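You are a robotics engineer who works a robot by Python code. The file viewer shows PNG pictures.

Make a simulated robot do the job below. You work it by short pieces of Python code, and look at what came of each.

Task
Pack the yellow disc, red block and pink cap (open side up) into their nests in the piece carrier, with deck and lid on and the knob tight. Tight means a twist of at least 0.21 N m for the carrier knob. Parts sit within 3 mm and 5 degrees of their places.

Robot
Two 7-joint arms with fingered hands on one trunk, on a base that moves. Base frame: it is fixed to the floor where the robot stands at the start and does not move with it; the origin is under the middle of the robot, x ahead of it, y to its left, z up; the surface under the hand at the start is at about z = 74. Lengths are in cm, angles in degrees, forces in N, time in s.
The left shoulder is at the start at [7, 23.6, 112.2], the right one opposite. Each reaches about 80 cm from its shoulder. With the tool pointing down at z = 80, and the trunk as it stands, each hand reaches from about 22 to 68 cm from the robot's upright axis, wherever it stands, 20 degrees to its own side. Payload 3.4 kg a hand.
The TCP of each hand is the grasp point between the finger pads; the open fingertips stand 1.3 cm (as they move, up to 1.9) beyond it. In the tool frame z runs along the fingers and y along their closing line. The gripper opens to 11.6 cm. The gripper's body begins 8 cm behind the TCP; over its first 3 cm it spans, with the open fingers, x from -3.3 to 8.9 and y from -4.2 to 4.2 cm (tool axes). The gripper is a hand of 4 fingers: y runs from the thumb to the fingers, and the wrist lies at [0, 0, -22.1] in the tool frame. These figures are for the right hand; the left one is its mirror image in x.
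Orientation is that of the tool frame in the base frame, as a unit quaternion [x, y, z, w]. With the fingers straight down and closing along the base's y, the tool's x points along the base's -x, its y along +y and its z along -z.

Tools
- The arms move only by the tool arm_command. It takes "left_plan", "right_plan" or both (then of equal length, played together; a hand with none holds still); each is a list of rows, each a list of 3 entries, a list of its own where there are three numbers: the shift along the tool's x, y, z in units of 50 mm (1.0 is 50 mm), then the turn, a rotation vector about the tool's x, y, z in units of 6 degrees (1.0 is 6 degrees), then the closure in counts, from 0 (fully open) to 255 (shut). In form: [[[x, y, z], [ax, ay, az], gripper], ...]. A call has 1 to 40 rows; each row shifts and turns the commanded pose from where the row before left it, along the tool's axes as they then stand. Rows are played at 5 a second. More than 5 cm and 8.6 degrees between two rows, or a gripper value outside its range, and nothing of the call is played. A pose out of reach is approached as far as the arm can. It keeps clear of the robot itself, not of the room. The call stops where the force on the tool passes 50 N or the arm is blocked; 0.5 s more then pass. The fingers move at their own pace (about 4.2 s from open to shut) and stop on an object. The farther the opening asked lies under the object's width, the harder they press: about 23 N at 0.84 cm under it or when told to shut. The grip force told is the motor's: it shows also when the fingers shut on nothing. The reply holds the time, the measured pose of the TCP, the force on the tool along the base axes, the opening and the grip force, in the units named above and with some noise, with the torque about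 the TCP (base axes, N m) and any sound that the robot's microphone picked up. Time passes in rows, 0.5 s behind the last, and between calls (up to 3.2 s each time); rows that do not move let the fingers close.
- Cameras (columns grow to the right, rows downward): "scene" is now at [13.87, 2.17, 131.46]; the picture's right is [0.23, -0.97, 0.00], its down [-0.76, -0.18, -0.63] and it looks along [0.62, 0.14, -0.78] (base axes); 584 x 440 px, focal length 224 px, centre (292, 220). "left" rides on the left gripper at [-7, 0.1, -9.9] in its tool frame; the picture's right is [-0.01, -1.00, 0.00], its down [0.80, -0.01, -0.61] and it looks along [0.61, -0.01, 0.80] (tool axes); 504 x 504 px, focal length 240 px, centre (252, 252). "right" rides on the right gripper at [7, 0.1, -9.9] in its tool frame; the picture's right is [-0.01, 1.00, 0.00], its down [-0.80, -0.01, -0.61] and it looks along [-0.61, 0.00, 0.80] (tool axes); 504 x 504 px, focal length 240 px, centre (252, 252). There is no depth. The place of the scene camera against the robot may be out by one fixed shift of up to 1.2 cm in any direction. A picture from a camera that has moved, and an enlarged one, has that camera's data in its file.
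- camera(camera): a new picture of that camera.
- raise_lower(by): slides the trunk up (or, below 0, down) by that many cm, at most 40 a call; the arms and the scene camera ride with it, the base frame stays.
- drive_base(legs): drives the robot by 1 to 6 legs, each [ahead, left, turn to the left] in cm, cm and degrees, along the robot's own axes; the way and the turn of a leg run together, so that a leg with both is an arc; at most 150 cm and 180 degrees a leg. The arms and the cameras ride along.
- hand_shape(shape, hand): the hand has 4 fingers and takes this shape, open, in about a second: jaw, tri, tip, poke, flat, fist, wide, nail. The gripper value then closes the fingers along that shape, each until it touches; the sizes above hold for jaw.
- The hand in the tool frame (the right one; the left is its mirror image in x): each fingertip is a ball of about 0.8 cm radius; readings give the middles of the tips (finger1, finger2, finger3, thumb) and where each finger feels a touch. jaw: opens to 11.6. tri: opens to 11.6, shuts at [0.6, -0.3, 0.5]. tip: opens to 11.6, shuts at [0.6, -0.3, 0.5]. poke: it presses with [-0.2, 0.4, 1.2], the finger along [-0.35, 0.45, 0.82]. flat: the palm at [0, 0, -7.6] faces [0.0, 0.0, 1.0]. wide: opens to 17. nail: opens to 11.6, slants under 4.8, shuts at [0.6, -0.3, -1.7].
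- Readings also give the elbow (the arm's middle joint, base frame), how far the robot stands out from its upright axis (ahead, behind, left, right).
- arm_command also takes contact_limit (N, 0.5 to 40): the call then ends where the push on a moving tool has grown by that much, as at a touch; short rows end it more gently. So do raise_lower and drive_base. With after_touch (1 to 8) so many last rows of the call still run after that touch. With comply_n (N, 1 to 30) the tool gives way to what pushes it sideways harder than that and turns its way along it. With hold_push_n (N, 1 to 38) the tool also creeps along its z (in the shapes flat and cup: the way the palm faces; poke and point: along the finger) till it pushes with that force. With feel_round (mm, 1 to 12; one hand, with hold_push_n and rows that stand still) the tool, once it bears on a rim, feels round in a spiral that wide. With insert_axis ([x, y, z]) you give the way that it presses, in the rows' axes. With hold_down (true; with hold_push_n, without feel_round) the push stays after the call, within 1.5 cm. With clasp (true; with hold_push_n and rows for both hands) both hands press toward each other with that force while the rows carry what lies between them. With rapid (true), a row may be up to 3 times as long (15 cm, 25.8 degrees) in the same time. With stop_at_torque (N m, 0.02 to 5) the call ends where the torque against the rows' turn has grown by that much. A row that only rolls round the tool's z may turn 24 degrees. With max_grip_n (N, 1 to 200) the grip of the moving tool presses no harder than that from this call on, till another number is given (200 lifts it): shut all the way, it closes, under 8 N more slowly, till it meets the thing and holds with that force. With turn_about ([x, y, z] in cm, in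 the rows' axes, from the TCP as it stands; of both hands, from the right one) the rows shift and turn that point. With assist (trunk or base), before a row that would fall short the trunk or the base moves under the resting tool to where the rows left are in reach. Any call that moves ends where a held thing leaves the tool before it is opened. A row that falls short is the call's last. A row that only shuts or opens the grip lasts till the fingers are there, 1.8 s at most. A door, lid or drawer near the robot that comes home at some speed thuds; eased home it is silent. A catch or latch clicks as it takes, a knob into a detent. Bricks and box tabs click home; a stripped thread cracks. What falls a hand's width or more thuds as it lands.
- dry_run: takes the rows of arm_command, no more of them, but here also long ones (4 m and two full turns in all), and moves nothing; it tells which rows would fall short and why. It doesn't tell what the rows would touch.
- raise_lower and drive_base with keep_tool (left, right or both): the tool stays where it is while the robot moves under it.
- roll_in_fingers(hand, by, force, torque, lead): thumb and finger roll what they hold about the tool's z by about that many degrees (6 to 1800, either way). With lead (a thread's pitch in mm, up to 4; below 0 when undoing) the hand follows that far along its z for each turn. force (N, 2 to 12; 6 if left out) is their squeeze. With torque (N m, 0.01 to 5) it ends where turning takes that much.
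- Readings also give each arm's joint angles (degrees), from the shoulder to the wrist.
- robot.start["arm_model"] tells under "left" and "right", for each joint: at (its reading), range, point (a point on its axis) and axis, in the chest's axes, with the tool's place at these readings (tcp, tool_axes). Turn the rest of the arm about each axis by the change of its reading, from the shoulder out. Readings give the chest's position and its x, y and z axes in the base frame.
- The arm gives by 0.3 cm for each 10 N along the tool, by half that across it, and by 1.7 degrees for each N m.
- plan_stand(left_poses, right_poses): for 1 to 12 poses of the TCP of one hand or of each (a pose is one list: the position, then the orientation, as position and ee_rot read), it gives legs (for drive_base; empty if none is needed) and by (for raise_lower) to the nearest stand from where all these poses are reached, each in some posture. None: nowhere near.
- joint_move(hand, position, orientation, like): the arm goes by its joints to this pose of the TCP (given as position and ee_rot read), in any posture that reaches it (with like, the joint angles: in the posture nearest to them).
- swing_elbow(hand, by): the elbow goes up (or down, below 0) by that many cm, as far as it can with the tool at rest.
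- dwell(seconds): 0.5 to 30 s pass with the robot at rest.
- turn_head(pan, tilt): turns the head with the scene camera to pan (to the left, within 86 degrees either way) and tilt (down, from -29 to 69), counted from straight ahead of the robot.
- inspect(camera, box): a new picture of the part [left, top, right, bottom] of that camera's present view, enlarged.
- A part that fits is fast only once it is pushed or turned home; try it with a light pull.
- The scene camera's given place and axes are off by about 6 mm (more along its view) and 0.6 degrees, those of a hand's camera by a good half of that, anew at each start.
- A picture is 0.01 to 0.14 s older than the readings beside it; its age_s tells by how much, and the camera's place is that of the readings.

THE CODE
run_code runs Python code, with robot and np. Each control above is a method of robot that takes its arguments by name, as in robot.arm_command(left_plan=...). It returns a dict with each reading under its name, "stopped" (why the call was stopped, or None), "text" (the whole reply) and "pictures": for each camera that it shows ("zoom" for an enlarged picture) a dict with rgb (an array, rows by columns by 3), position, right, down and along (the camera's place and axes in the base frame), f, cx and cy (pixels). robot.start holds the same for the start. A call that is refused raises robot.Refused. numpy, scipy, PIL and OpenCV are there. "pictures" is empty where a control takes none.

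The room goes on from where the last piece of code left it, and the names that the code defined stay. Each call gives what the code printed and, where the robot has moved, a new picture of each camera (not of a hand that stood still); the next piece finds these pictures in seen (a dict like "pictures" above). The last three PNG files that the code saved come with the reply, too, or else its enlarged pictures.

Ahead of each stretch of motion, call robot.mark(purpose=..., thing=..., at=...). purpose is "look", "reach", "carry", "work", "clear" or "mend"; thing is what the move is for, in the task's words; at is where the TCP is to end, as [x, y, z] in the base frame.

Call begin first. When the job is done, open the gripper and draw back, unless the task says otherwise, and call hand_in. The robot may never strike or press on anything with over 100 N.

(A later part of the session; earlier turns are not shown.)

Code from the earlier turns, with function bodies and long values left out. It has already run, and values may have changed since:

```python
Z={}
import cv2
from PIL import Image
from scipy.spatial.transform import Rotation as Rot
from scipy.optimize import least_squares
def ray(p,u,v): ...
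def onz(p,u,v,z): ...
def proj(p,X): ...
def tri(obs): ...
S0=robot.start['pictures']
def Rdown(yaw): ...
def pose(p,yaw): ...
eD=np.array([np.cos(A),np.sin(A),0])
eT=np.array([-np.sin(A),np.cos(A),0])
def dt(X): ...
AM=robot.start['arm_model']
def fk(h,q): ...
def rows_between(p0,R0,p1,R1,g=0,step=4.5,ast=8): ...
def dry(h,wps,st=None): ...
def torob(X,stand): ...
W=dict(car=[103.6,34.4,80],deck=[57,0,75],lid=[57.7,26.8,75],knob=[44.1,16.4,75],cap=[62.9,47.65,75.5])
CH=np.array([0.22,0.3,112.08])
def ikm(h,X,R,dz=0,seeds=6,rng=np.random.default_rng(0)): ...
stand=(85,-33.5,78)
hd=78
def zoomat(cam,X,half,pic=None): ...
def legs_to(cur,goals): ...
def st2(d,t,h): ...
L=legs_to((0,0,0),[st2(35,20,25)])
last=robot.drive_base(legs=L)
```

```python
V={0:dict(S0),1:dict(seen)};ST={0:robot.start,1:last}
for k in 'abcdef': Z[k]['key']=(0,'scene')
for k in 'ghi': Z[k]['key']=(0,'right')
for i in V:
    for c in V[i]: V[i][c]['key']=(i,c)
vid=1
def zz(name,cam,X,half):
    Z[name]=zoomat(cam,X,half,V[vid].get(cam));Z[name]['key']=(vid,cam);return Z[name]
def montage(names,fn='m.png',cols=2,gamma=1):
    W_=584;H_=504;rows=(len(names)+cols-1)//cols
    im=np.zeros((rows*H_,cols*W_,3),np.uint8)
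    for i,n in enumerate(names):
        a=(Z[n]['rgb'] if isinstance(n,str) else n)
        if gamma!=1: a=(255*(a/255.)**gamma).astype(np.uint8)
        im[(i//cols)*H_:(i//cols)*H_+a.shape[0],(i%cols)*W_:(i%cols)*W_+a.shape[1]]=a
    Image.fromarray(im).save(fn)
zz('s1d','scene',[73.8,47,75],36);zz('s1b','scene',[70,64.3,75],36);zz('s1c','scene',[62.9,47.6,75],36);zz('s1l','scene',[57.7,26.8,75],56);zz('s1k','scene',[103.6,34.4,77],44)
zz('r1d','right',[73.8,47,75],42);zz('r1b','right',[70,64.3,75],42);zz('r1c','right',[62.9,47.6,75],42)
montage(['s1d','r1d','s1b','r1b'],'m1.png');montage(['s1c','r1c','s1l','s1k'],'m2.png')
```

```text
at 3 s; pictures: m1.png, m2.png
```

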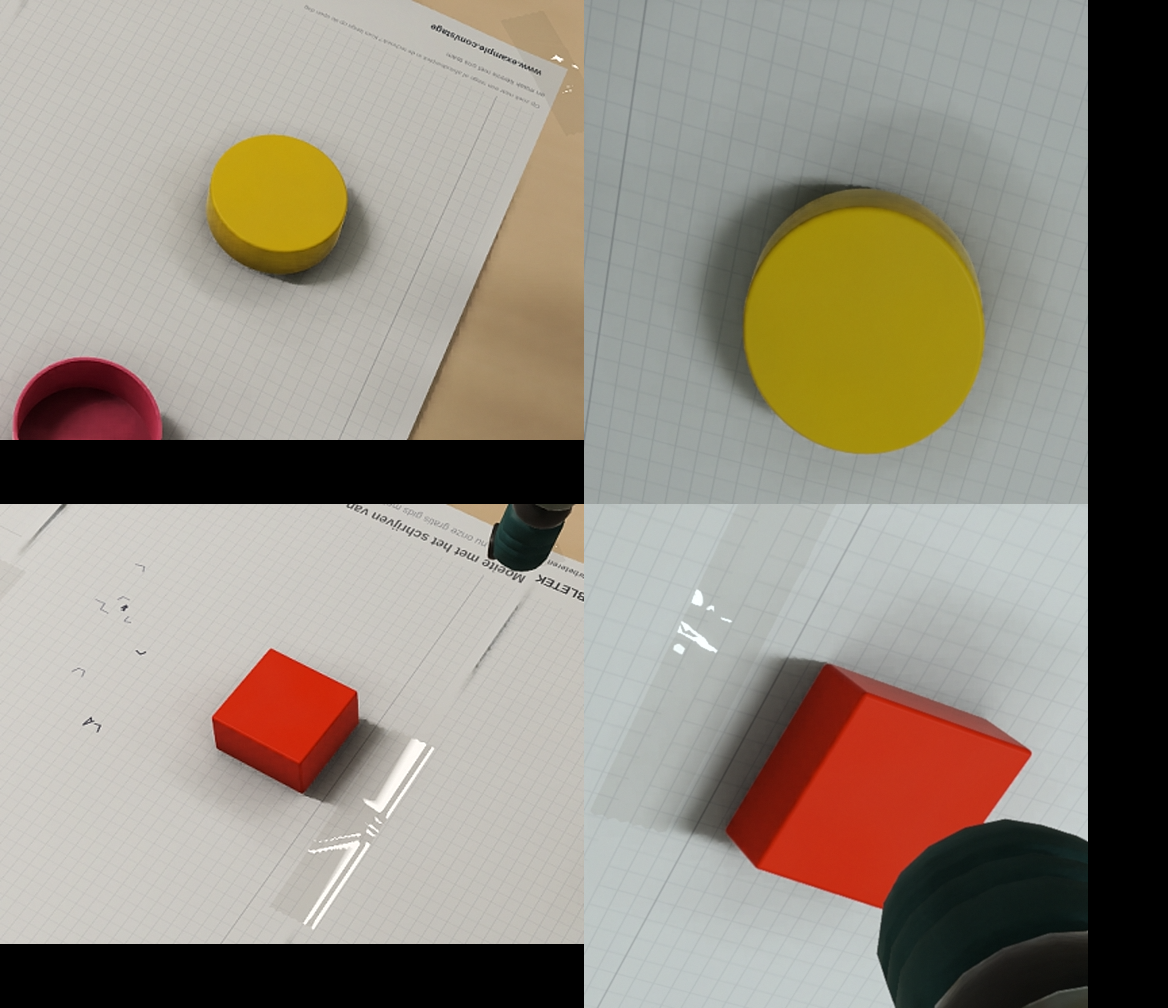

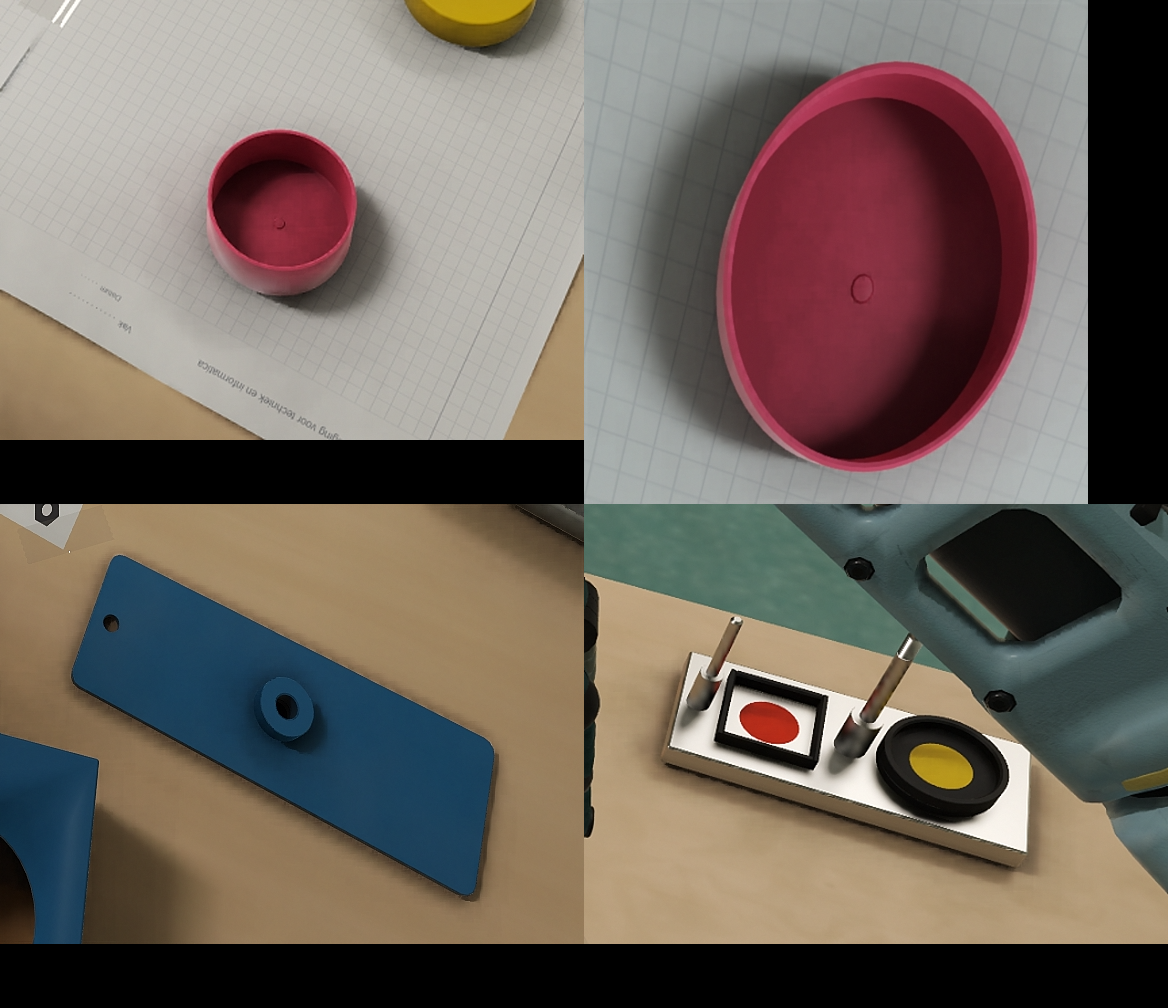

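```python
PAR={};PRI={};OBS=[]
def par(n,v,s=50): PAR[n]=np.atleast_1d(np.array(v,float));PRI[n]=(PAR[n].copy(),np.ones(len(PAR[n]))*np.array(s,float))
par('c_scene',np.zeros(6),[.7,.7,.9,.45,.45,.45]);par('c_left',np.zeros(6),[.22,.22,.3,.25,.25,.25]);par('c_right',np.zeros(6),[.22,.22,.3,.25,.25,.25])
par('zt',74,.5)
def cor(p,P=None):
    P=P or PAR;i,c=p['key']
    M=np.stack([p['right'],p['down'],p['along']],1);x=P['c_'+c]+P.get(('v',i,c),0)
    M2=M@Rot.from_rotvec(np.radians(x[3:])).as_matrix()
    return dict(p,position=p['position']+M@x[:3],right=M2[:,0],down=M2[:,1],along=M2[:,2])
def addobs(p,kind,fn,uv,s=1.5,tag=''):
    if isinstance(p,str): tag=p+':'+tag;p=Z[p]
    k=('v',)+p['key']
    if k not in PAR: par(k,np.zeros(6),[.08,.08,.08,.12,.12,.12])
    OBS.append((p,kind,fn,np.atleast_2d(np.array(uv,float)),s,tag))
def rays(q,uv):
    d=q['along']+np.outer((uv[:,0]-q['cx'])/q['f'],q['right'])+np.outer((uv[:,1]-q['cy'])/q['f'],q['down']);return d
def res1(o,P,cache):
    p,kind,fn,uv,s,tag=o
    if id(p) not in cache: cache[id(p)]=cor(p,P)
    q=cache[id(p)]
    if kind=='pt': return ((proj(q,np.atleast_2d(fn(P)))-uv)/s).ravel()
    if kind=='circ':
        c,n,r=fn(P)
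        def g(uv):
            d=rays(q,uv);t=((c-q['position'])@n)/(d@n);return np.linalg.norm(q['position']+d*t[:,None]-c,axis=1)-r
        g0=g(uv);return g0/np.hypot(g(uv+[1,0])-g0,g(uv+[0,1])-g0)/s
    if kind=='line':
        a,b=proj(q,np.array(fn(P)));t=(b-a)/np.linalg.norm(b-a);return ((uv-a)@np.array([-t[1],t[0]]))/s
SD={}
def solve(free=None,obs=None,show=(),thr=2.5):
    obs=obs if obs is not None else OBS
    class Tr(dict):
        def __getitem__(s,k): s.used.add(k);return dict.__getitem__(s,k)
        def get(s,k,d=None): s.used.add(k);return dict.get(s,k,d)
    dep={};sl=[];n=0
    for j,o in enumerate(obs):
        T=Tr(PAR);T.used=set();m=len(res1(o,T,{}));sl.append(slice(n,n+m));n+=m
        for k in T.used: dep.setdefault(k,[]).append(j)
    keys=[k for k in PAR if k in dep and (free is None or k in free)];N=sum(len(PAR[k]) for k in keys)
    for it in range(12):
        c={};r=np.concatenate([res1(o,PAR,c) for o in obs]);J=np.zeros((n,N));col=0
        for k in keys:
            for i in range(len(PAR[k])):
                PAR[k][i]+=1e-4;c={}
                for j in dep[k]: J[sl[j],col]=(res1(obs[j],PAR,c)-r[sl[j]])/1e-4
                PAR[k][i]-=1e-4;col+=1
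        w=np.ones(n) if it<2 else 1/np.maximum(1,np.abs(r)/2)
        x=np.concatenate([PAR[k]-PRI[k][0] for k in keys]);sg=np.concatenate([PRI[k][1] for k in keys])
        H=J.T@(J*w[:,None])+np.diag(1/sg**2);dx=-np.linalg.solve(H,J.T@(w*r)+x/sg**2);col=0;sd=np.sqrt(np.diag(np.linalg.inv(H)))
        for k in keys: m=len(PAR[k]);PAR[k]+=dx[col:col+m];SD[k]=sd[col:col+m];col+=m
        if it>2 and np.abs(dx).max()<2e-3: break
    print('rms',round(float(np.sqrt(np.mean(r**2))),2),'bad',[(o[5],(r[s_]*o[4]).round(0).tolist()) for o,s_ in zip(obs,sl) if np.abs(r[s_]).max()>thr and len(r[s_])<20])
    for k in show: print(k,PAR[k],'+-',SD.get(k))
UP=np.array([0,0,1.])
def Rz(a): a=np.radians(a);return np.array([[np.cos(a),-np.sin(a),0],[np.sin(a),np.cos(a),0],[0,0,1]])
def flat(n): return lambda P:np.r_[P[n],P['zt']]
def free3(n): return lambda P:P[n]
def darkc(p,u,v,rad):
    g=cv2.cvtColor(p['rgb'],cv2.COLOR_RGB2GRAY).astype(float);yy,xx=np.mgrid[:g.shape[0],:g.shape[1]];m=np.hypot(xx-u,yy-v)<rad
    t=(np.median(g[m])+g[m].min())/2;b=((g<t)&m).astype(np.uint8)
    cs,_=cv2.findContours(b,cv2.RETR_EXTERNAL,cv2.CHAIN_APPROX_NONE);M=cv2.moments(cv2.convexHull(max(cs,key=cv2.contourArea)))
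    return M['m10']/M['m00']+.5,M['m01']/M['m00']+.5
for n,lst in dict(H1=[('scene',322,316)],H2=[('scene',256,280),('right',429,23),('left',401,118)],H3=[('scene',202,249),('left',251,60)]).items():
    for c,u,v in lst:
        X=onz(V[1][c],u,v,74)
        if n not in PAR: par(n,X[:2])
        p=zz(n+c+'1',c,X,42 if c!='scene' else 48);uv=darkc(p,*proj(p,X),110 if c!='scene' else 45);addobs(n+c+'1','pt',flat(n),uv,1)
addobs('d','pt',flat('H1'),darkc(Z['d'],459,396,18));addobs('b','pt',flat('H1'),darkc(Z['b'],17,120,19))
par('disc',[73.8,47]);par('discS',[2.3,1.6]);par('cap',[62.9,47.6]);par('capS',[2.3,2.2]);par('blk',[70,64.3,7]);par('blkS',[2,2,2]);par('knob',[44.1,16.4,75.8]);par('lidhole',[56.3,34.2,74.5]);par('lidboss',[57.7,26.8,75.7]);par('deckhole',[60.5,-6.6,74.5]);par('deckdot',[55,3.5,74.5]);par('deckboss',[57,0,77])
def cyl(n,top): return lambda P:(np.r_[P[n],P['zt']+top*P[n+'S'][1]],UP,P[n+'S'][0])
def blkc(L): return lambda P:np.array([np.r_[P['blk'][:2],P['zt']]+Rz(P['blk'][2])@(np.array(l)*P['blkS']) for l in L])
addobs('s1d','circ',cyl('disc',1),[(272,134.5),(209,188),(347.5,198),(283,251.5)]);addobs('s1d','circ',cyl('disc',0),[(279,274)])
addobs('r1d','circ',cyl('disc',1),[(160,330),(401,333),(281,454),(281,205)]);addobs('r1d','circ',cyl('disc',0),[(281,187)])
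addobs('d','circ',cyl('disc',1),[(445,127.5),(392.5,161),(482,150),(430,183)]);addobs('d','circ',cyl('disc',0),[(436,205)])
addobs('s1c','circ',cyl('cap',1),[(280,129),(208,196),(357,203),(286,271)]);addobs('s1c','circ',cyl('cap',0),[(283,296)])
addobs('r1c','circ',cyl('cap',1),[(313,61),(453,235),(275,472),(137,300)]);addobs('d','circ',cyl('cap',1),[(345,252),(283,295),(382,277),(320,318)])
par('capdot',74.25,1)
for n,uv in [('s1c',(279,224)),('r1c',(278,289))]: addobs(n,'pt',lambda P:np.r_[P['cap'],P['capdot']],uv)
addobs('s1b','pt',blkc([(1,1,1),(1,-1,1),(-1,-1,1),(-1,1,1),(-1,1,0),(-1,-1,0),(1,-1,0)]),np.array([(271,648),(358,691),(301,762),(212,717),(217,748),(303,793),(359,722)])-[0,504],2)
addobs('r1b','pt',blkc([(1,-1,1),(-1,-1,1),(-1,1,1),(-1,-1,0),(1,-1,0)]),np.array([(756,868),(865,692),(1033,752),(827,662),(725,832)])-[584,504],2.5)
addobs('d','pt',blkc([(1,1,1),(1,-1,1),(-1,-1,1),(-1,1,1),(-1,-1,0)]),[(104,127),(171,133),(143,177),(72,171),(155,205)],2)
addobs('e','pt',free3('knob'),(263,195),2);addobs('h','pt',free3('knob'),(262,259),2);addobs(V[0]['left'],'pt',free3('knob'),(446,42),1)
addobs('b','pt',free3('lidhole'),(100,177.5));addobs('i','pt',free3('lidhole'),(459,223));addobs('s1l','pt',free3('lidhole'),(111,623-504))
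addobs('b','pt',free3('lidboss'),(282,163));addobs('s1l','pt',free3('lidboss'),(287,706-504))
for n,a,b in [('deckhole',(472,197),(92,308)),('deckdot',(186,261),(330,190)),('deckboss',(296,202),(238,262))]:
    addobs('c','pt',free3(n),a);addobs('g','pt',free3(n),b)
solve(show=[k for k in PAR if isinstance(k,str)])
```

```text
rms 0.31 bad []
c_scene [-0.18 -0.36 -0.99  0.23  0.16 -0.35] +- [0.26 0.3  0.22 0.22 0.18 0.15]
c_left [-0.04  0.02 -0.01  0.    0.01 -0.06] +- [0.18 0.18 0.21 0.23 0.21 0.2 ]
c_right [-0.04 -0.08  0.27  0.09 -0.23 -0.01] +- [0.18 0.18 0.2  0.19 0.18 0.15]
zt [74.35] +- [0.21]
H1 [59.18 39.5 ] +- [0.21 0.18]
H2 [56.3  59.05] +- [0.2  0.18]
H3 [53.39 78.77] +- [0.19 0.2 ]
disc [74.87 47.93] +- [0.23 0.19]
discS [2.47 1.55] +- [0.02 0.07]
cap [63.2  48.05] +- [0.2  0.18]
capS [2.44 2.1 ] +- [0.01 0.07]
blk [70.38 64.91  6.47] +- [0.22 0.19 0.43]
blkS [1.97 2.02 2.04] +- [0.02 0.02 0.06]
knob [44.27 16.37 75.91] +- [0.2  0.19 0.26]
lidhole [56.73 34.59 74.8 ] +- [0.21 0.19 0.24]
lidboss [58.19 27.14 76.07] +- [0.23 0.2  0.25]
deckhole [61.63 -6.92 74.36] +- [0.64 0.3  0.83]
deckdot [55.78  3.53 74.6 ] +- [0.36 0.22 0.54]
deckboss [57.86 -0.15 76.75] +- [0.52 0.23 0.73]
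capdot [74.42] +- [0.24]
at 3 s; pictures: 046_zoom.png, 047_zoom.png, 048_zoom.png
```

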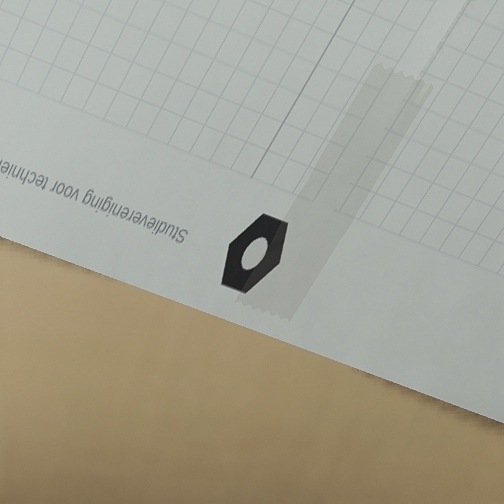

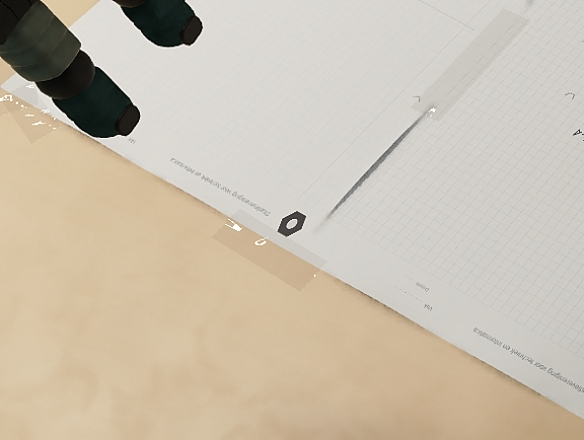

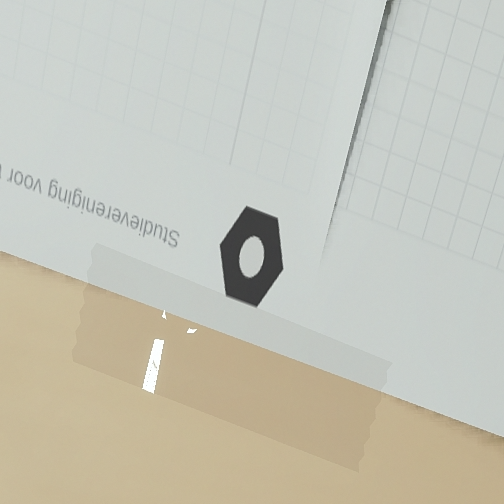

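```python
from scipy.spatial.transform import Slerp
from scipy.ndimage import gaussian_filter1d
G={'left':0,'right':0}
def cur(h): return np.array(last[h+'_position'],float),Rot.from_quat(last[h+'_ee_rot'])
def yawof(R): x=-R.apply([1,0,0]);return np.degrees(np.arctan2(x[1],x[0]))
def path(h,wps,v=3.5,w=7.5,blend=0.7,start=None):
    p0,R0=start or cur(h);Ps=np.array([p0]+[np.array(a,float) for a,b in wps]);Rs=Rot.concatenate([R0]+[b for a,b in wps])
    T=np.r_[0,np.cumsum([max(np.linalg.norm(Ps[i+1]-Ps[i])/v,np.degrees((Rs[i].inv()*Rs[i+1]).magnitude())/w,1e-3) for i in range(len(wps))])]
    tt=np.linspace(0,T[-1],400);PP=np.stack([np.interp(tt,T,Ps[:,k]) for k in range(3)],1)
    ext=np.r_[2*PP[0]-PP[:0:-1],PP,2*PP[-1]-PP[-2::-1]];PP=gaussian_filter1d(ext,min(90,blend/(tt[1])),axis=0)[399:799]
    sl=Slerp(T,Rs)
    return dict(T=T[-1],f=lambda s:(np.array([np.interp(s*T[-1],tt,PP[:,k]) for k in range(3)]),sl(min(s,1)*T[-1])))
def torows(pa,n,g0,g1,gspan=(0,1)):
    sp=np.minimum(1,np.minimum(np.arange(1,n+1),np.arange(n,0,-1))/3);s=np.r_[0,np.cumsum(sp)]/sp.sum();rows=[]
    p,R=pa['f'](0)
    for i in range(n):
        p1,R1=pa['f'](s[i+1]);a=np.clip(((i+1)/n-gspan[0])/(gspan[1]-gspan[0]),0,1)
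        rows.append([(R.inv().apply(p1-p)/5).tolist(),(np.degrees((R.inv()*R1).as_rotvec())/6).tolist(),int(round(g1 if a>0 else g0))]);p,R=p1,R1
    return rows
def brief(r,hs=('left','right')):
    print('t',r.get('time'),'stopped',r['stopped'],'chest',r.get('chest position'))
    for h in hs:
        R=Rot.from_quat(r[h+'_ee_rot']);print(h,r[h+'_position'],'yaw',round(yawof(R),2),'z',R.apply([0,0,1]).round(3).tolist(),'F',r[h+'_wrist_force'],'T',r[h+'_ft_torque'],'gap',r[h+'_finger_gap'],'grip',r[h+'_grasp_force'],'\n  tips',r[h+'_fingertips'],'q',r[h+'_joint angles'])
    known=set(robot.start.keys())
    for l in r['text'].split('\n'):
        if l.split(':')[0] not in known: print('  >',l)
def act(hs,**kw):
    global last
    r=robot.arm_command(**kw);last=r
    for h in hs: G[h]=kw[h+'_plan'][-1][2]
    brief(r,hs);return r
def move(left=None,right=None,g={},gspan=(0,1),v=3.5,w=7.5,blend=.7,test=False,tail=0,**kw):
    pas={h:path(h,wp,v,w,blend) for h,wp in [('left',left),('right',right)] if wp}
    T=max(p['T'] for p in pas.values());n=int(np.ceil(T+2)) if T>1 else 2
    pl={h+'_plan':torows(pa,n,G[h],g.get(h,G[h]),gspan)+[[[0,0,0],[0,0,0],int(g.get(h,G[h]))]]*tail for h,pa in pas.items()}
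    t=robot.dry_run(**pl)['text'];ok='fall short' not in t
    if test or not ok: print('rows',n,'DRY:',[l for l in t.split('\n') if 'fingertips' not in l])
    if test: return ok
    if not ok: raise RuntimeError('not moved')
    return act(list(pas),**pl,**kw)
def still(n,g): return [[[0,0,0],[0,0,0],int(g)]]*n
def newview():
    global vid
    vid+=1;ST[vid]=last;V[vid]={}
    for c in ['scene','left','right']:
        V[vid][c]=robot.camera(camera=c)['pictures'][c];V[vid][c]['key']=(vid,c)
robot.mark(purpose='reach',thing='yellow disc and red block',at=[74.9,47.9,76.5])
move(left=[([68,66,90],Rdown(8)),([70.38,64.91,80.5],Rdown(6.5))],right=[([74.87,47.93,80.5],Rdown(24.4))],g=dict(left=120,right=125))
```

```text
t 6.4 stopped None chest [30.17, 28.11, 112.28]
left [70.17, 64.88, 80.2] yaw 6.42 z [0.004, -0.002, -1.0] F [0.0, 0.5, 0.2] T [-0.03, 0.05, 0.0] gap 6.06 grip 0.0 
  tips [[-1.86, 3.75, 0.48], [1.87, 3.82, 0.45], [1.9, -3.73, 0.41], [-1.8, -3.76, 0.49]] q [61.4, 34.4, -67.1, 85.8, 66.1, -93.3, 117.9]
right [74.92, 47.96, 80.3] yaw 24.37 z [-0.002, -0.002, -1.0] F [-0.4, 0.4, -0.1] T [0.0, 0.04, 0.03] gap 5.83 grip 0.0 
  tips [[1.9, 3.72, 0.39], [-2.01, 3.72, 0.48], [-1.97, -3.68, 0.43], [1.94, -3.7, 0.49]] q [68.4, 11.2, -78.0, 76.4, 67.6, -92.0, -27.6]
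  > left joints allow a turn about the tool's z of: [290.0, -70.0]
  > right joints allow a turn about the tool's z of: [230.0, -140.0]
at 6 s; pictures: scene, right, left
```

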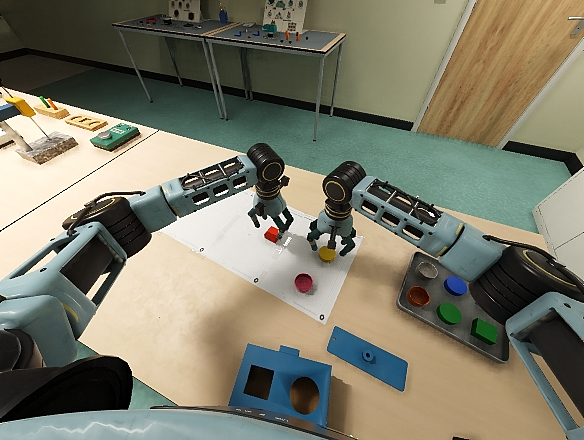

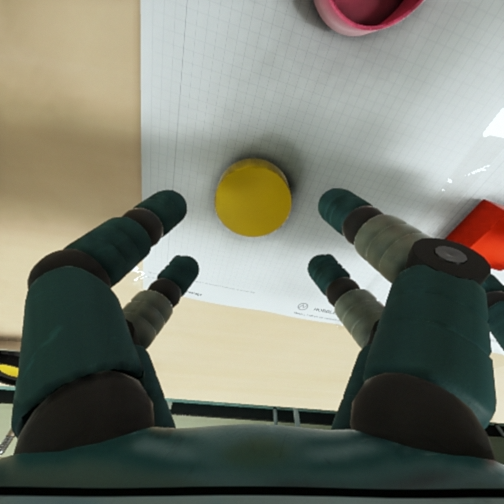

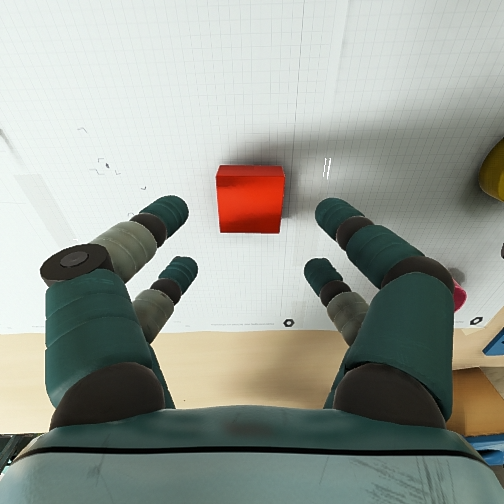

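```python
newview()
zz('l2b','left',[70.4,64.9,75.5],84);zz('r2d','right',[74.9,47.9,75.5],84);zz('s2b','scene',[70.4,64.9,78],40);zz('s2d','scene',[74.9,47.9,78],40)
for n in ['H1','H2']:
    X=flat(n)(PAR);p=zz(n+'left2','left',X,42);uv=darkc(p,*proj(p,X),70);print(uv,proj(p,X));addobs(n+'left2','pt',flat(n),uv,1.5)
for n in ['H1','H2','H3']:
    X=flat(n)(PAR);p=zz(n+'scene2','scene',X,48);uv=darkc(p,*proj(cor(p),X),40);print(uv,proj(cor(p),X));addobs(n+'scene2','pt',flat(n),uv,1)
montage(['l2b','r2d','s2b','s2d'],'m1.png')
```

```text
(338.14510385756677, 251.35947906363333) [345.93 249.77]
(245.4696783025325, 245.9015058179329) [253.11 251.04]
(285.78035178035174, 228.07185757185755) [285.71 227.96]
(292.93931475029035, 228.42915214866434) [293.49 228.13]
(296.5768321513002, 231.25374310480692) [297.06 230.79]
at 6 s; pictures: m1.png
```

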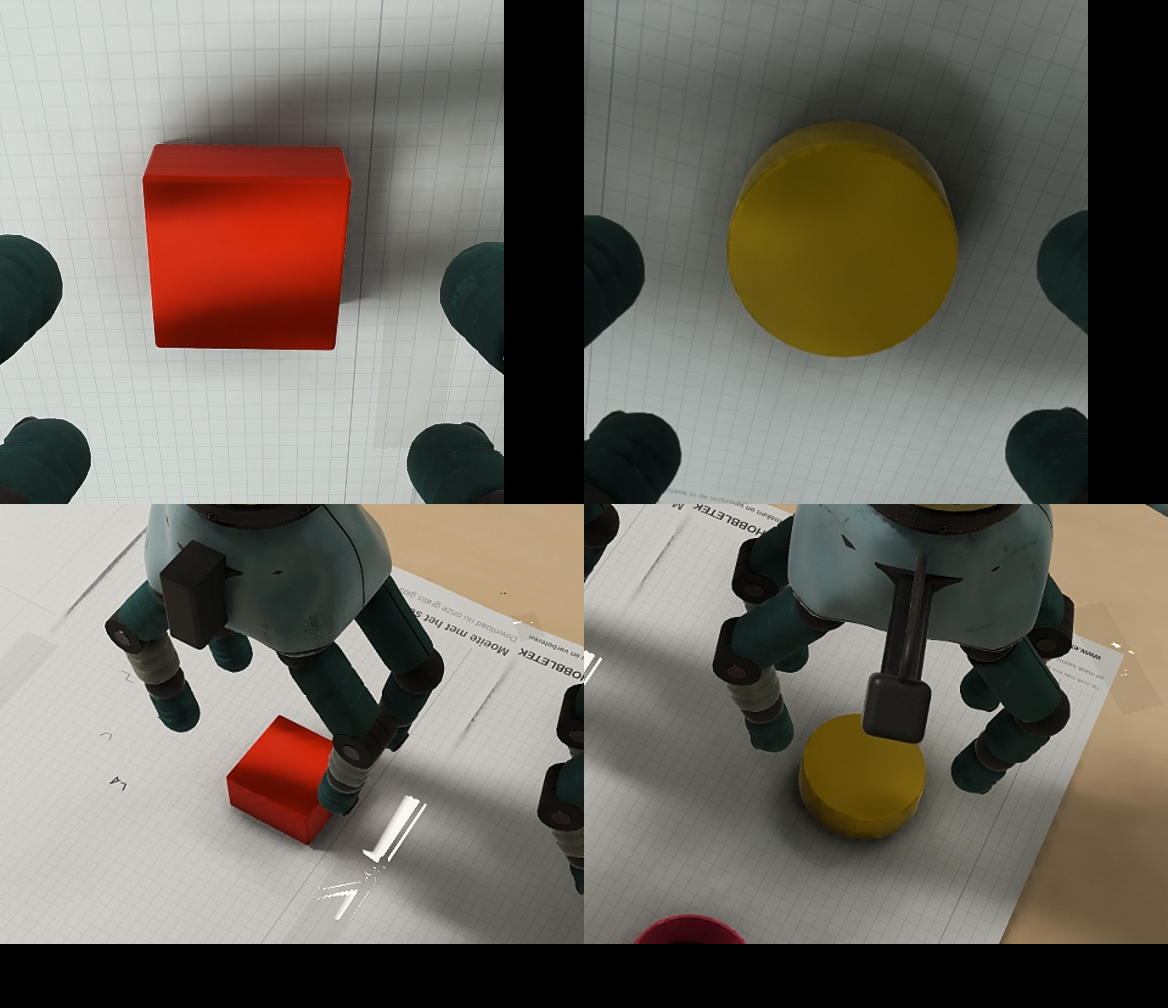

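```python
for i in V:
    print(i,V[i]['scene']['position'],V[i]['scene']['along'].tolist(),ST[i]['chest position'])
    for h in ['left','right']:
        R=Rot.from_quat(ST[i][h+'_ee_rot']);p=V[i][h]
        print('  ',h,R.inv().apply(p['position']-ST[i][h+'_position']),R.inv().apply(p['along']).round(4).tolist(),R.inv().apply(p['right']).round(4).tolist())
addobs('l2b','pt',blkc([(1,1,1),(1,-1,1),(-1,-1,1),(-1,1,1),(1,1,0),(1,-1,0)]),[(142.5,176),(351.5,180),(335.5,350.5),(155,348),(154,143.5),(344,147)],1.5)
addobs('r2d','circ',cyl('disc',1),[(143,246),(374.5,248),(259,357),(259,141)]);addobs('r2d','circ',cyl('disc',0),[(259,120.5)])
solve(show=['c_scene','c_left','c_right','zt','disc','discS','blk','blkS']+[k for k in PAR if not isinstance(k,str)])
```

```text
0 [ 13.87   2.17 131.46] [0.6156, 0.1417, -0.7752] [0.33, 0.23, 112.08]
   left [-7.13  0.14 -9.99] [0.6065, -0.0081, 0.7951] [-0.01, -1.0, -0.0025]
   right [ 7.01  0.03 -9.77] [-0.607, -0.0045, 0.7946] [-0.0087, 1.0, -0.001]
1 [ 41.53  35.51 131.47] [0.5022, 0.3845, -0.7746] [29.97, 28.06, 112.21]
   left [-6.98 -0.01 -9.98] [0.6052, -0.0037, 0.796] [-0.0081, -1.0, 0.0015]
   right [ 7.07  0.19 -9.79] [-0.6079, -0.0069, 0.7939] [-0.0077, 0.9999, 0.0028]
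2 [ 41.71  35.62 131.47] [0.5011, 0.3838, -0.7756] [30.17, 28.11, 112.28]
   left [-7.13  0.04 -9.83] [0.6079, -0.0051, 0.7941] [-0.0089, -1.0, 0.0003]
   right [ 7.1   0.12 -9.98] [-0.6073, -0.0052, 0.7945] [-0.0094, 0.9999, -0.0006]
rms 0.35 bad []
c_scene [-0.18 -0.41 -0.95  0.18  0.11 -0.34] +- [0.23 0.28 0.21 0.2  0.17 0.14]
c_left [ 0.03  0.02 -0.05 -0.11 -0.1  -0.24] +- [0.16 0.17 0.18 0.17 0.15 0.13]
c_right [-0.   -0.07  0.32  0.17 -0.18  0.02] +- [0.16 0.17 0.18 0.17 0.16 0.15]
zt [74.35] +- [0.18]
disc [74.82 48.  ] +- [0.18 0.16]
discS [2.47 1.53] +- [0.02 0.06]
blk [70.33 64.97  6.21] +- [0.17 0.16 0.26]
blkS [1.97 2.03 2.03] +- [0.01 0.01 0.04]
('v', 1, 'scene') [-0.   -0.   -0.01  0.02 -0.   -0.01] +- [0.07 0.07 0.07 0.09 0.08 0.09]
('v', 1, 'right') [-0.02 -0.02 -0.01  0.05 -0.07  0.03] +- [0.06 0.06 0.07 0.1  0.1  0.11]
('v', 1, 'left') [-0.03 -0.02 -0.01  0.03 -0.04 -0.04] +- [0.07 0.07 0.07 0.11 0.1  0.1 ]
('v', 0, 'scene') [-0.   -0.   -0.   -0.01  0.   -0.02] +- [0.07 0.07 0.08 0.09 0.09 0.09]
('v', 0, 'right') [ 0.02  0.    0.02 -0.02  0.03 -0.03] +- [0.07 0.07 0.07 0.11 0.11 0.11]
('v', 0, 'left') [ 0.02  0.01 -0.   -0.01  0.02  0.03] +- [0.08 0.08 0.08 0.11 0.11 0.12]
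('v', 2, 'left') [ 0.02  0.01  0.   -0.04 -0.   -0.04] +- [0.07 0.07 0.07 0.11 0.1  0.1 ]
('v', 2, 'scene') [-0.   -0.    0.    0.    0.01  0.01] +- [0.07 0.07 0.07 0.09 0.09 0.09]
('v', 2, 'right') [-0.01  0.01  0.02  0.01 -0.   -0.  ] +- [0.06 0.06 0.07 0.11 0.12 0.12]
at 6 s; pictures: none, as the robot has not moved
```

```python
SAMP={'left':[],'right':[]}
def camM(p): return Rot.from_matrix(np.stack([p['right'],p['down'],p['along']],1))
def addsamp(r,pics):
    for h in SAMP:
        if h in pics:
            R=Rot.from_quat(r[h+'_ee_rot']);SAMP[h].append((R.inv().apply(pics[h]['position']-r[h+'_position']),R.inv()*camM(pics[h])))
for i in V: addsamp(ST[i],V[i])
_TC={}
def toolpose(p,h):
    k=(h,len(SAMP[h]))
    if k not in _TC:
        sx=-1 if h=='left' else 1;o='right' if h=='left' else 'left'
        t=np.mean([s[0] for s in SAMP[h]]+[s[0]*[-1,1,1] for s in SAMP[o]]+[np.array([7*sx,.1,-9.9])]*6,0);_TC[k]=(t,Rot.concatenate([s[1] for s in SAMP[h]]).mean())
    t,Rc=_TC[k];R=camM(p)*Rc.inv();return p['position']-R.apply(t),R
def cur(h): return toolpose(robot.camera(camera=h)['pictures'][h],h)
_nv=newview
def newview(): _nv();addsamp(last,V[vid])
def drawtips(p,h,i,im=None):
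    im=(255*(p['rgb']/255.)**.6).astype(np.uint8).copy() if im is None else im
    t,R=toolpose(V[i][h],h);q=cor(p)
    for tp in ST[i][h+'_fingertips']:
        tp=np.array(tp);tp[0]=1.9*np.sign(tp[0]);X=t+R.apply(tp);u,v=proj(q,X);r=.8*q['f']/((X-q['position'])@q['along'])
        cv2.circle(im,(int(u*16),int(v*16)),int(r*16),(255,255,0),1,cv2.LINE_AA,4)
    return im
for h in ['left','right']:
    t,R=cur(h);print(t,yawof(R));zz(h+'2t',h,t+[0,0,-1],90)
t,R=cur('right');zz('l2r','left',t,90)
t,R=cur('left');zz('r2l','right',t,60)
montage([drawtips(Z['left2t'],'left',2),drawtips(Z['right2t'],'right',2),drawtips(Z['s2b'],'left',2),drawtips(Z['s2d'],'right',2)],'m1.png')
```

```text
[70.25 64.84 80.15] 6.414808430432333
[74.85 47.96 80.39] 24.329388200132428
at 6 s; pictures: m1.png
```

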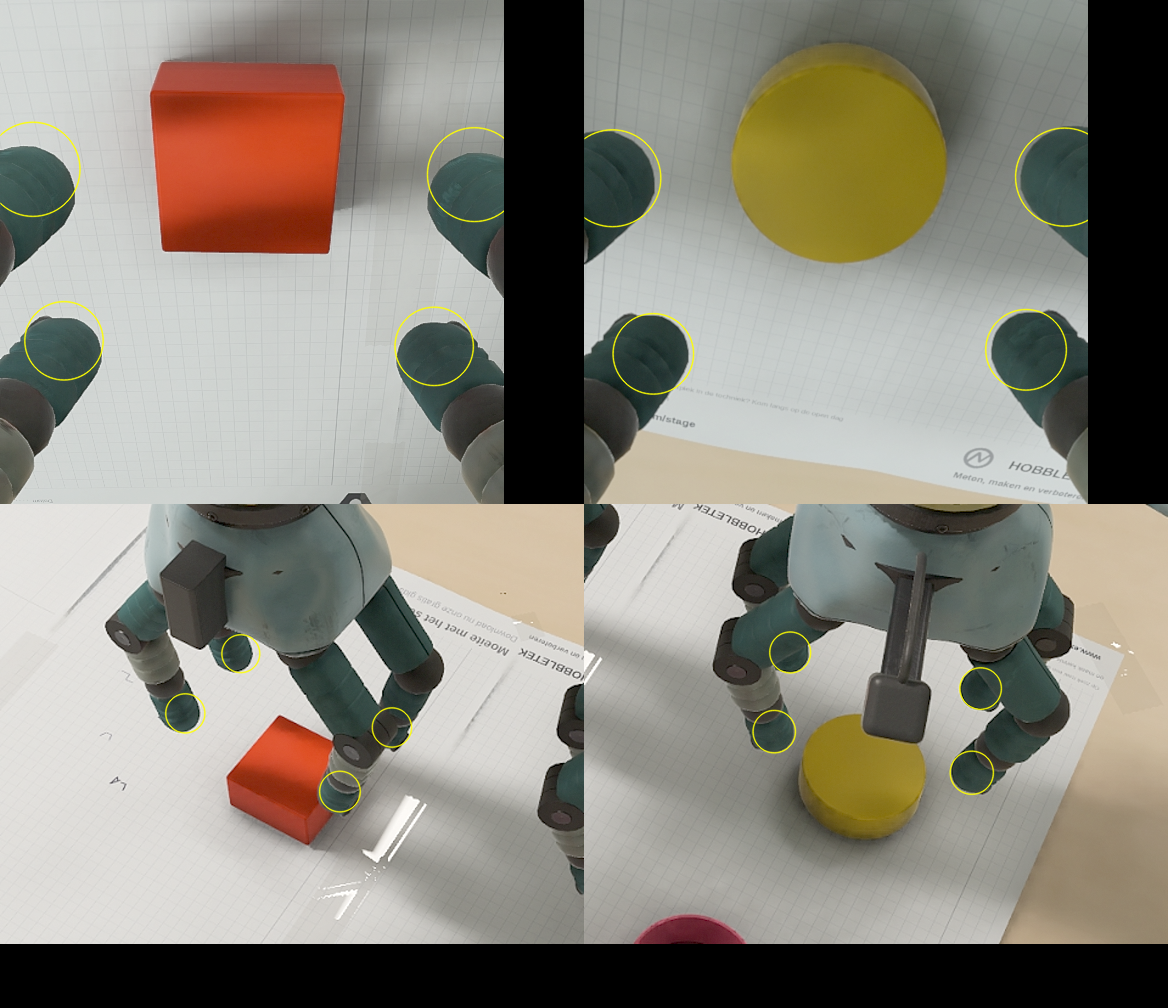

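```python
_res1=res1
def res1(o,P,cache):
    p,kind,fn,uv,s,tag=o
    if kind=='sph':
        if id(p) not in cache: cache[id(p)]=cor(p,P)
        q=cache[id(p)];c,r=fn(P);d=rays(q,uv);d/=np.linalg.norm(d,axis=1)[:,None];w=c-q['position']
        return (np.linalg.norm(np.cross(d,w),axis=1)-r)/(w@q['along'])*q['f']/s
    return _res1(o,P,cache)
par('tipS',[0,0,.76],[.1,.08,.05])
for h in SAMP: par('tool_'+h,np.zeros(3),.035)
def tipfn(i,h,k,rad=True):
    t,R=toolpose(V[i][h],h);tp=np.array(ST[i][h+'_fingertips']);y=np.abs(tp[:,1]).mean()*.8+.2*(ST[i][h+'_finger_gap']/2+.8);z=tp[:,2].mean();sx,sy=np.sign(tp[k,:2])
    f=lambda P:t+R.apply(P['tool_'+h]+[1.9*sx,sy*(y+P['tipS'][0]),z+P['tipS'][1]])
    return (lambda P:(f(P),P['tipS'][2])) if rad else f
for k,uv in {0:[(24,146),(75,194)],3:[(478,153),(429,199)],1:[(62,318),(102,352)],2:[(436,323),(397,357)]}.items(): addobs('left2t','sph',tipfn(2,'left',k),uv,2)
for k,uv in {3:[(14,130),(70,183)],0:[(492,125),(437,177)],2:[(63,315),(104,353)],1:[(449,312),(408,350)]}.items(): addobs('right2t','sph',tipfn(2,'right',k),uv,2)
for k,uv in {0:[(112,195),(131.5,211)],3:[(391,198.5),(372,214)],1:[(134,256),(150.5,270)],2:[(367,259),(351,273)]}.items(): addobs(V[1]['left'],'sph',tipfn(1,'left',k),uv,1.2,'tipL')
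for k,uv in {3:[(105,190),(126.5,208)],0:[(400,187),(380.5,205)],2:[(131,255),(149,271)],1:[(376,254),(359,269)]}.items(): addobs(V[1]['right'],'sph',tipfn(1,'right',k),uv,1.2,'tipR')
for k,uv in {1:(181,208),0:(233,148),2:(338,288)}.items(): addobs('s2b','pt',tipfn(2,'left',k,False),uv,2.5)
for k,uv in {0:(188,228),3:(388,268),2:(395,185),1:(205,148)}.items(): addobs('s2d','pt',tipfn(2,'right',k,False),uv,2.5)
VS=np.array([.02,.02,.02,.03,.03,.03])
for k in PAR:
    if not isinstance(k,str): PRI[k]=(np.zeros(6),VS)
def addobs(p,kind,fn,uv,s=1.5,tag='',to=None):
    if isinstance(p,str): tag=p+':'+tag;p=Z[p]
    k=('v',)+p['key']
    if k not in PAR: par(k,np.zeros(6),VS)
    (OBS if to is None else to).append((p,kind,fn,np.atleast_2d(np.array(uv,float)),s,tag))
for h in SAMP: PRI['c_'+h]=(np.zeros(6),np.array([.3,.3,.45,.35,.35,.35]))
solve(show=['c_scene','c_left','c_right','zt','disc','discS','blk','blkS','tipS','tool_left','tool_right','capS'])
```

```text
rms 0.42 bad []
c_scene [-0.07 -0.41 -0.8   0.2   0.1  -0.36] +- [0.16 0.19 0.11 0.15 0.12 0.08]
c_left [ 0.08 -0.29 -0.1  -0.26 -0.22 -0.33] +- [0.05 0.07 0.08 0.11 0.11 0.06]
c_right [-0.04 -0.01  0.54  0.25 -0.29  0.  ] +- [0.05 0.07 0.09 0.1  0.09 0.08]
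zt [74.15] +- [0.09]
disc [75.02 48.01] +- [0.04 0.04]
discS [2.48 1.53] +- [0.01 0.06]
blk [70.54 65.01  6.17] +- [0.03 0.03 0.24]
blkS [1.98 2.04 2.01] +- [0.01 0.01 0.04]
tipS [ 0.01 -0.01  0.73] +- [0.02 0.08 0.02]
tool_left [0.03 0.02 0.  ] +- [0.03 0.03 0.03]
tool_right [-0.02 -0.03 -0.  ] +- [0.03 0.03 0.03]
capS [2.45 2.09] +- [0.01 0.06]
at 6 s; pictures: none, as the robot has not moved
```

```python
robot.mark(purpose='reach',thing='yellow disc and red block',at=[75.02,48.01,75.7])
move(left=[([70.54,65.01,76.05],Rdown(6.2))],right=[([75.02,48.01,75.7],Rdown(24.35))],v=2)
print(cur('left')[0],cur('right')[0])
act(['left','right'],left_plan=still(3,255),right_plan=still(3,255),max_grip_n=12)
print(cur('left')[0],cur('right')[0])
```

```text
t 7.9 stopped None chest [30.18, 28.11, 112.29]
left [70.48, 65.03, 76.25] yaw 6.42 z [0.002, -0.002, -1.0] F [-0.1, -0.4, -0.1] T [0.04, 0.03, 0.03] gap 6.06 grip 0.1 
  tips [[-1.86, 3.75, 0.48], [1.87, 3.82, 0.45], [1.9, -3.73, 0.41], [-1.8, -3.76, 0.49]] q [59.6, 33.1, -70.2, 81.6, 64.8, -88.0, 116.5]
right [75.16, 47.84, 75.7] yaw 24.49 z [0.002, 0.0, -1.0] F [0.0, 0.7, 0.0] T [0.01, -0.01, 0.0] gap 5.83 grip 0.1 
  tips [[1.9, 3.72, 0.39], [-2.01, 3.72, 0.48], [-1.97, -3.68, 0.43], [1.94, -3.7, 0.49]] q [64.5, 10.3, -80.2, 72.1, 64.4, -86.7, -29.7]
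  > left joints allow a turn about the tool's z of: [290.0, -60.0]
  > right joints allow a turn about the tool's z of: [230.0, -140.0]
[70.57 65.02 76.25] [75.25 47.77 75.64]
t 9.8 stopped None chest [30.18, 28.12, 112.29]
left [70.48, 65.03, 76.25] yaw 6.42 z [0.004, -0.002, -1.0] F [1.2, 0.7, 0.2] T [0.02, 0.0, 0.01] gap 3.67 grip 12.0 
  tips [[-1.94, 2.57, 0.51], [1.9, 2.56, 0.39], [1.97, -2.65, 0.42], [-1.85, -2.52, 0.38]] q [59.6, 33.1, -70.2, 81.7, 64.7, -88.0, 116.5]
right [75.16, 47.86, 75.72] yaw 24.49 z [0.002, 0.0, -1.0] F [-0.8, -0.3, 0.4] T [-0.02, 0.0, -0.01] gap 3.24 grip 12.2 
  tips [[1.88, 2.28, 0.38], [-1.9, 2.32, 0.41], [-1.93, -2.39, 0.41], [1.89, -2.2, 0.39]] q [64.5, 10.3, -80.2, 72.2, 64.4, -86.7, -29.6]
  > left_mean force: [-0.11, 0.09, 0.1]
  > left_touch: [[-1.85, 2.15, 0.38], [1.96, 2.12, 0.43], [1.74, -2.03, 0.39], [-1.91, -2.03, 0.39]]
  > right_mean force: [-0.19, -0.11, 0.08]
  > right_touch: [[1.54, 1.89, 0.37], [-1.57, 1.94, 0.42], [-1.6, -1.94, 0.4], [1.63, -1.83, 0.44]]
  > left joints allow a turn about the tool's z of: [290.0, -60.0]
  > right joints allow a turn about the tool's z of: [230.0, -140.0]
[70.57 65.02 76.25] [75.25 47.8  75.65]
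at 10 s; pictures: scene, right, left
```

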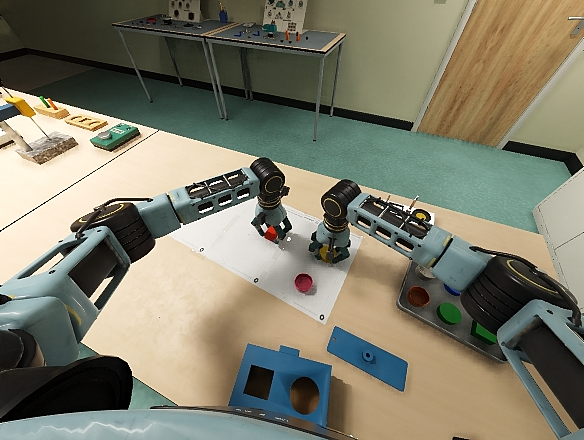

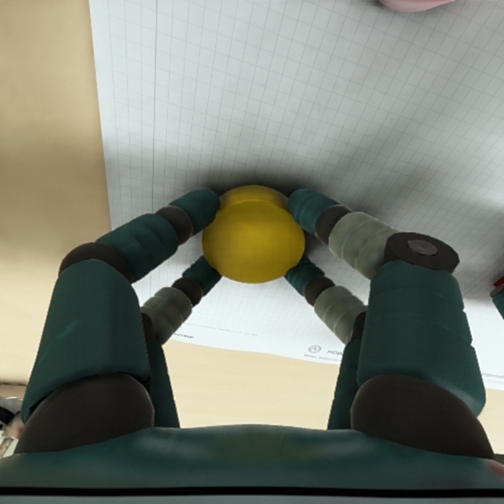

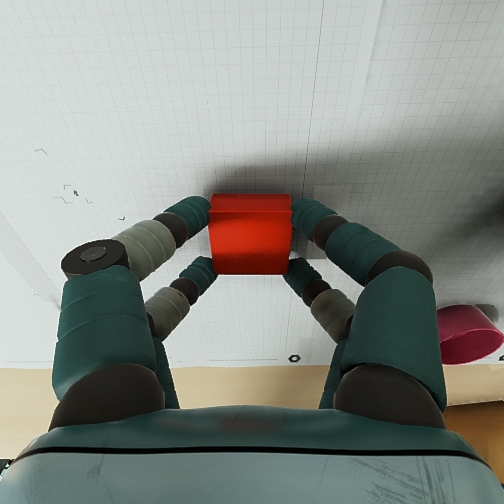

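```python
newview()
zz('l3b','left',[70.5,65,75.5],84);zz('r3d','right',[75.1,47.9,75.5],84)
X=flat('H2')(PAR);p=zz('H2left3','left',X,42);uv=darkc(p,*proj(cor(p),X),70);print(uv,proj(cor(p),X));addobs('H2left3','pt',flat('H2'),uv,1.5)
def ortho(p,c,half,z,res=.03):
    g=np.arange(-half,half,res);xx,yy=np.meshgrid(g,g);X=np.stack([xx+c[0],yy+c[1],0*xx+z],-1)
    uv=(proj(cor(p),X)-.5).astype(np.float32);return cv2.remap(p['rgb'],uv[...,0],uv[...,1],cv2.INTER_CUBIC)
X=onz(cor(Z['right2t']),978-584,458,74.15);print(X)
zz('r3logo','right',X,60);zz('s3logo','scene',X,48);zz('s3b','scene',[70.5,65,76],40);zz('s3d','scene',[75,48,76],40)
montage(['l3b','r3d','s3b','s3d'],'m1.png',gamma=.7)
ims=[ortho(p,X,4,74.15,.02) for p in [Z['right2t'],Z['r3logo'],Z['d'],V[1]['right']]]
for im in ims: cv2.drawMarker(im,(200,200),(255,0,0),cv2.MARKER_CROSS,400)
montage(ims,'m2.png')
```

```text
(243.37844036697248, 255.87608307849132) [247.02 263.52]
[83.78 57.25 74.15]
at 10 s; pictures: m1.png, m2.png
```

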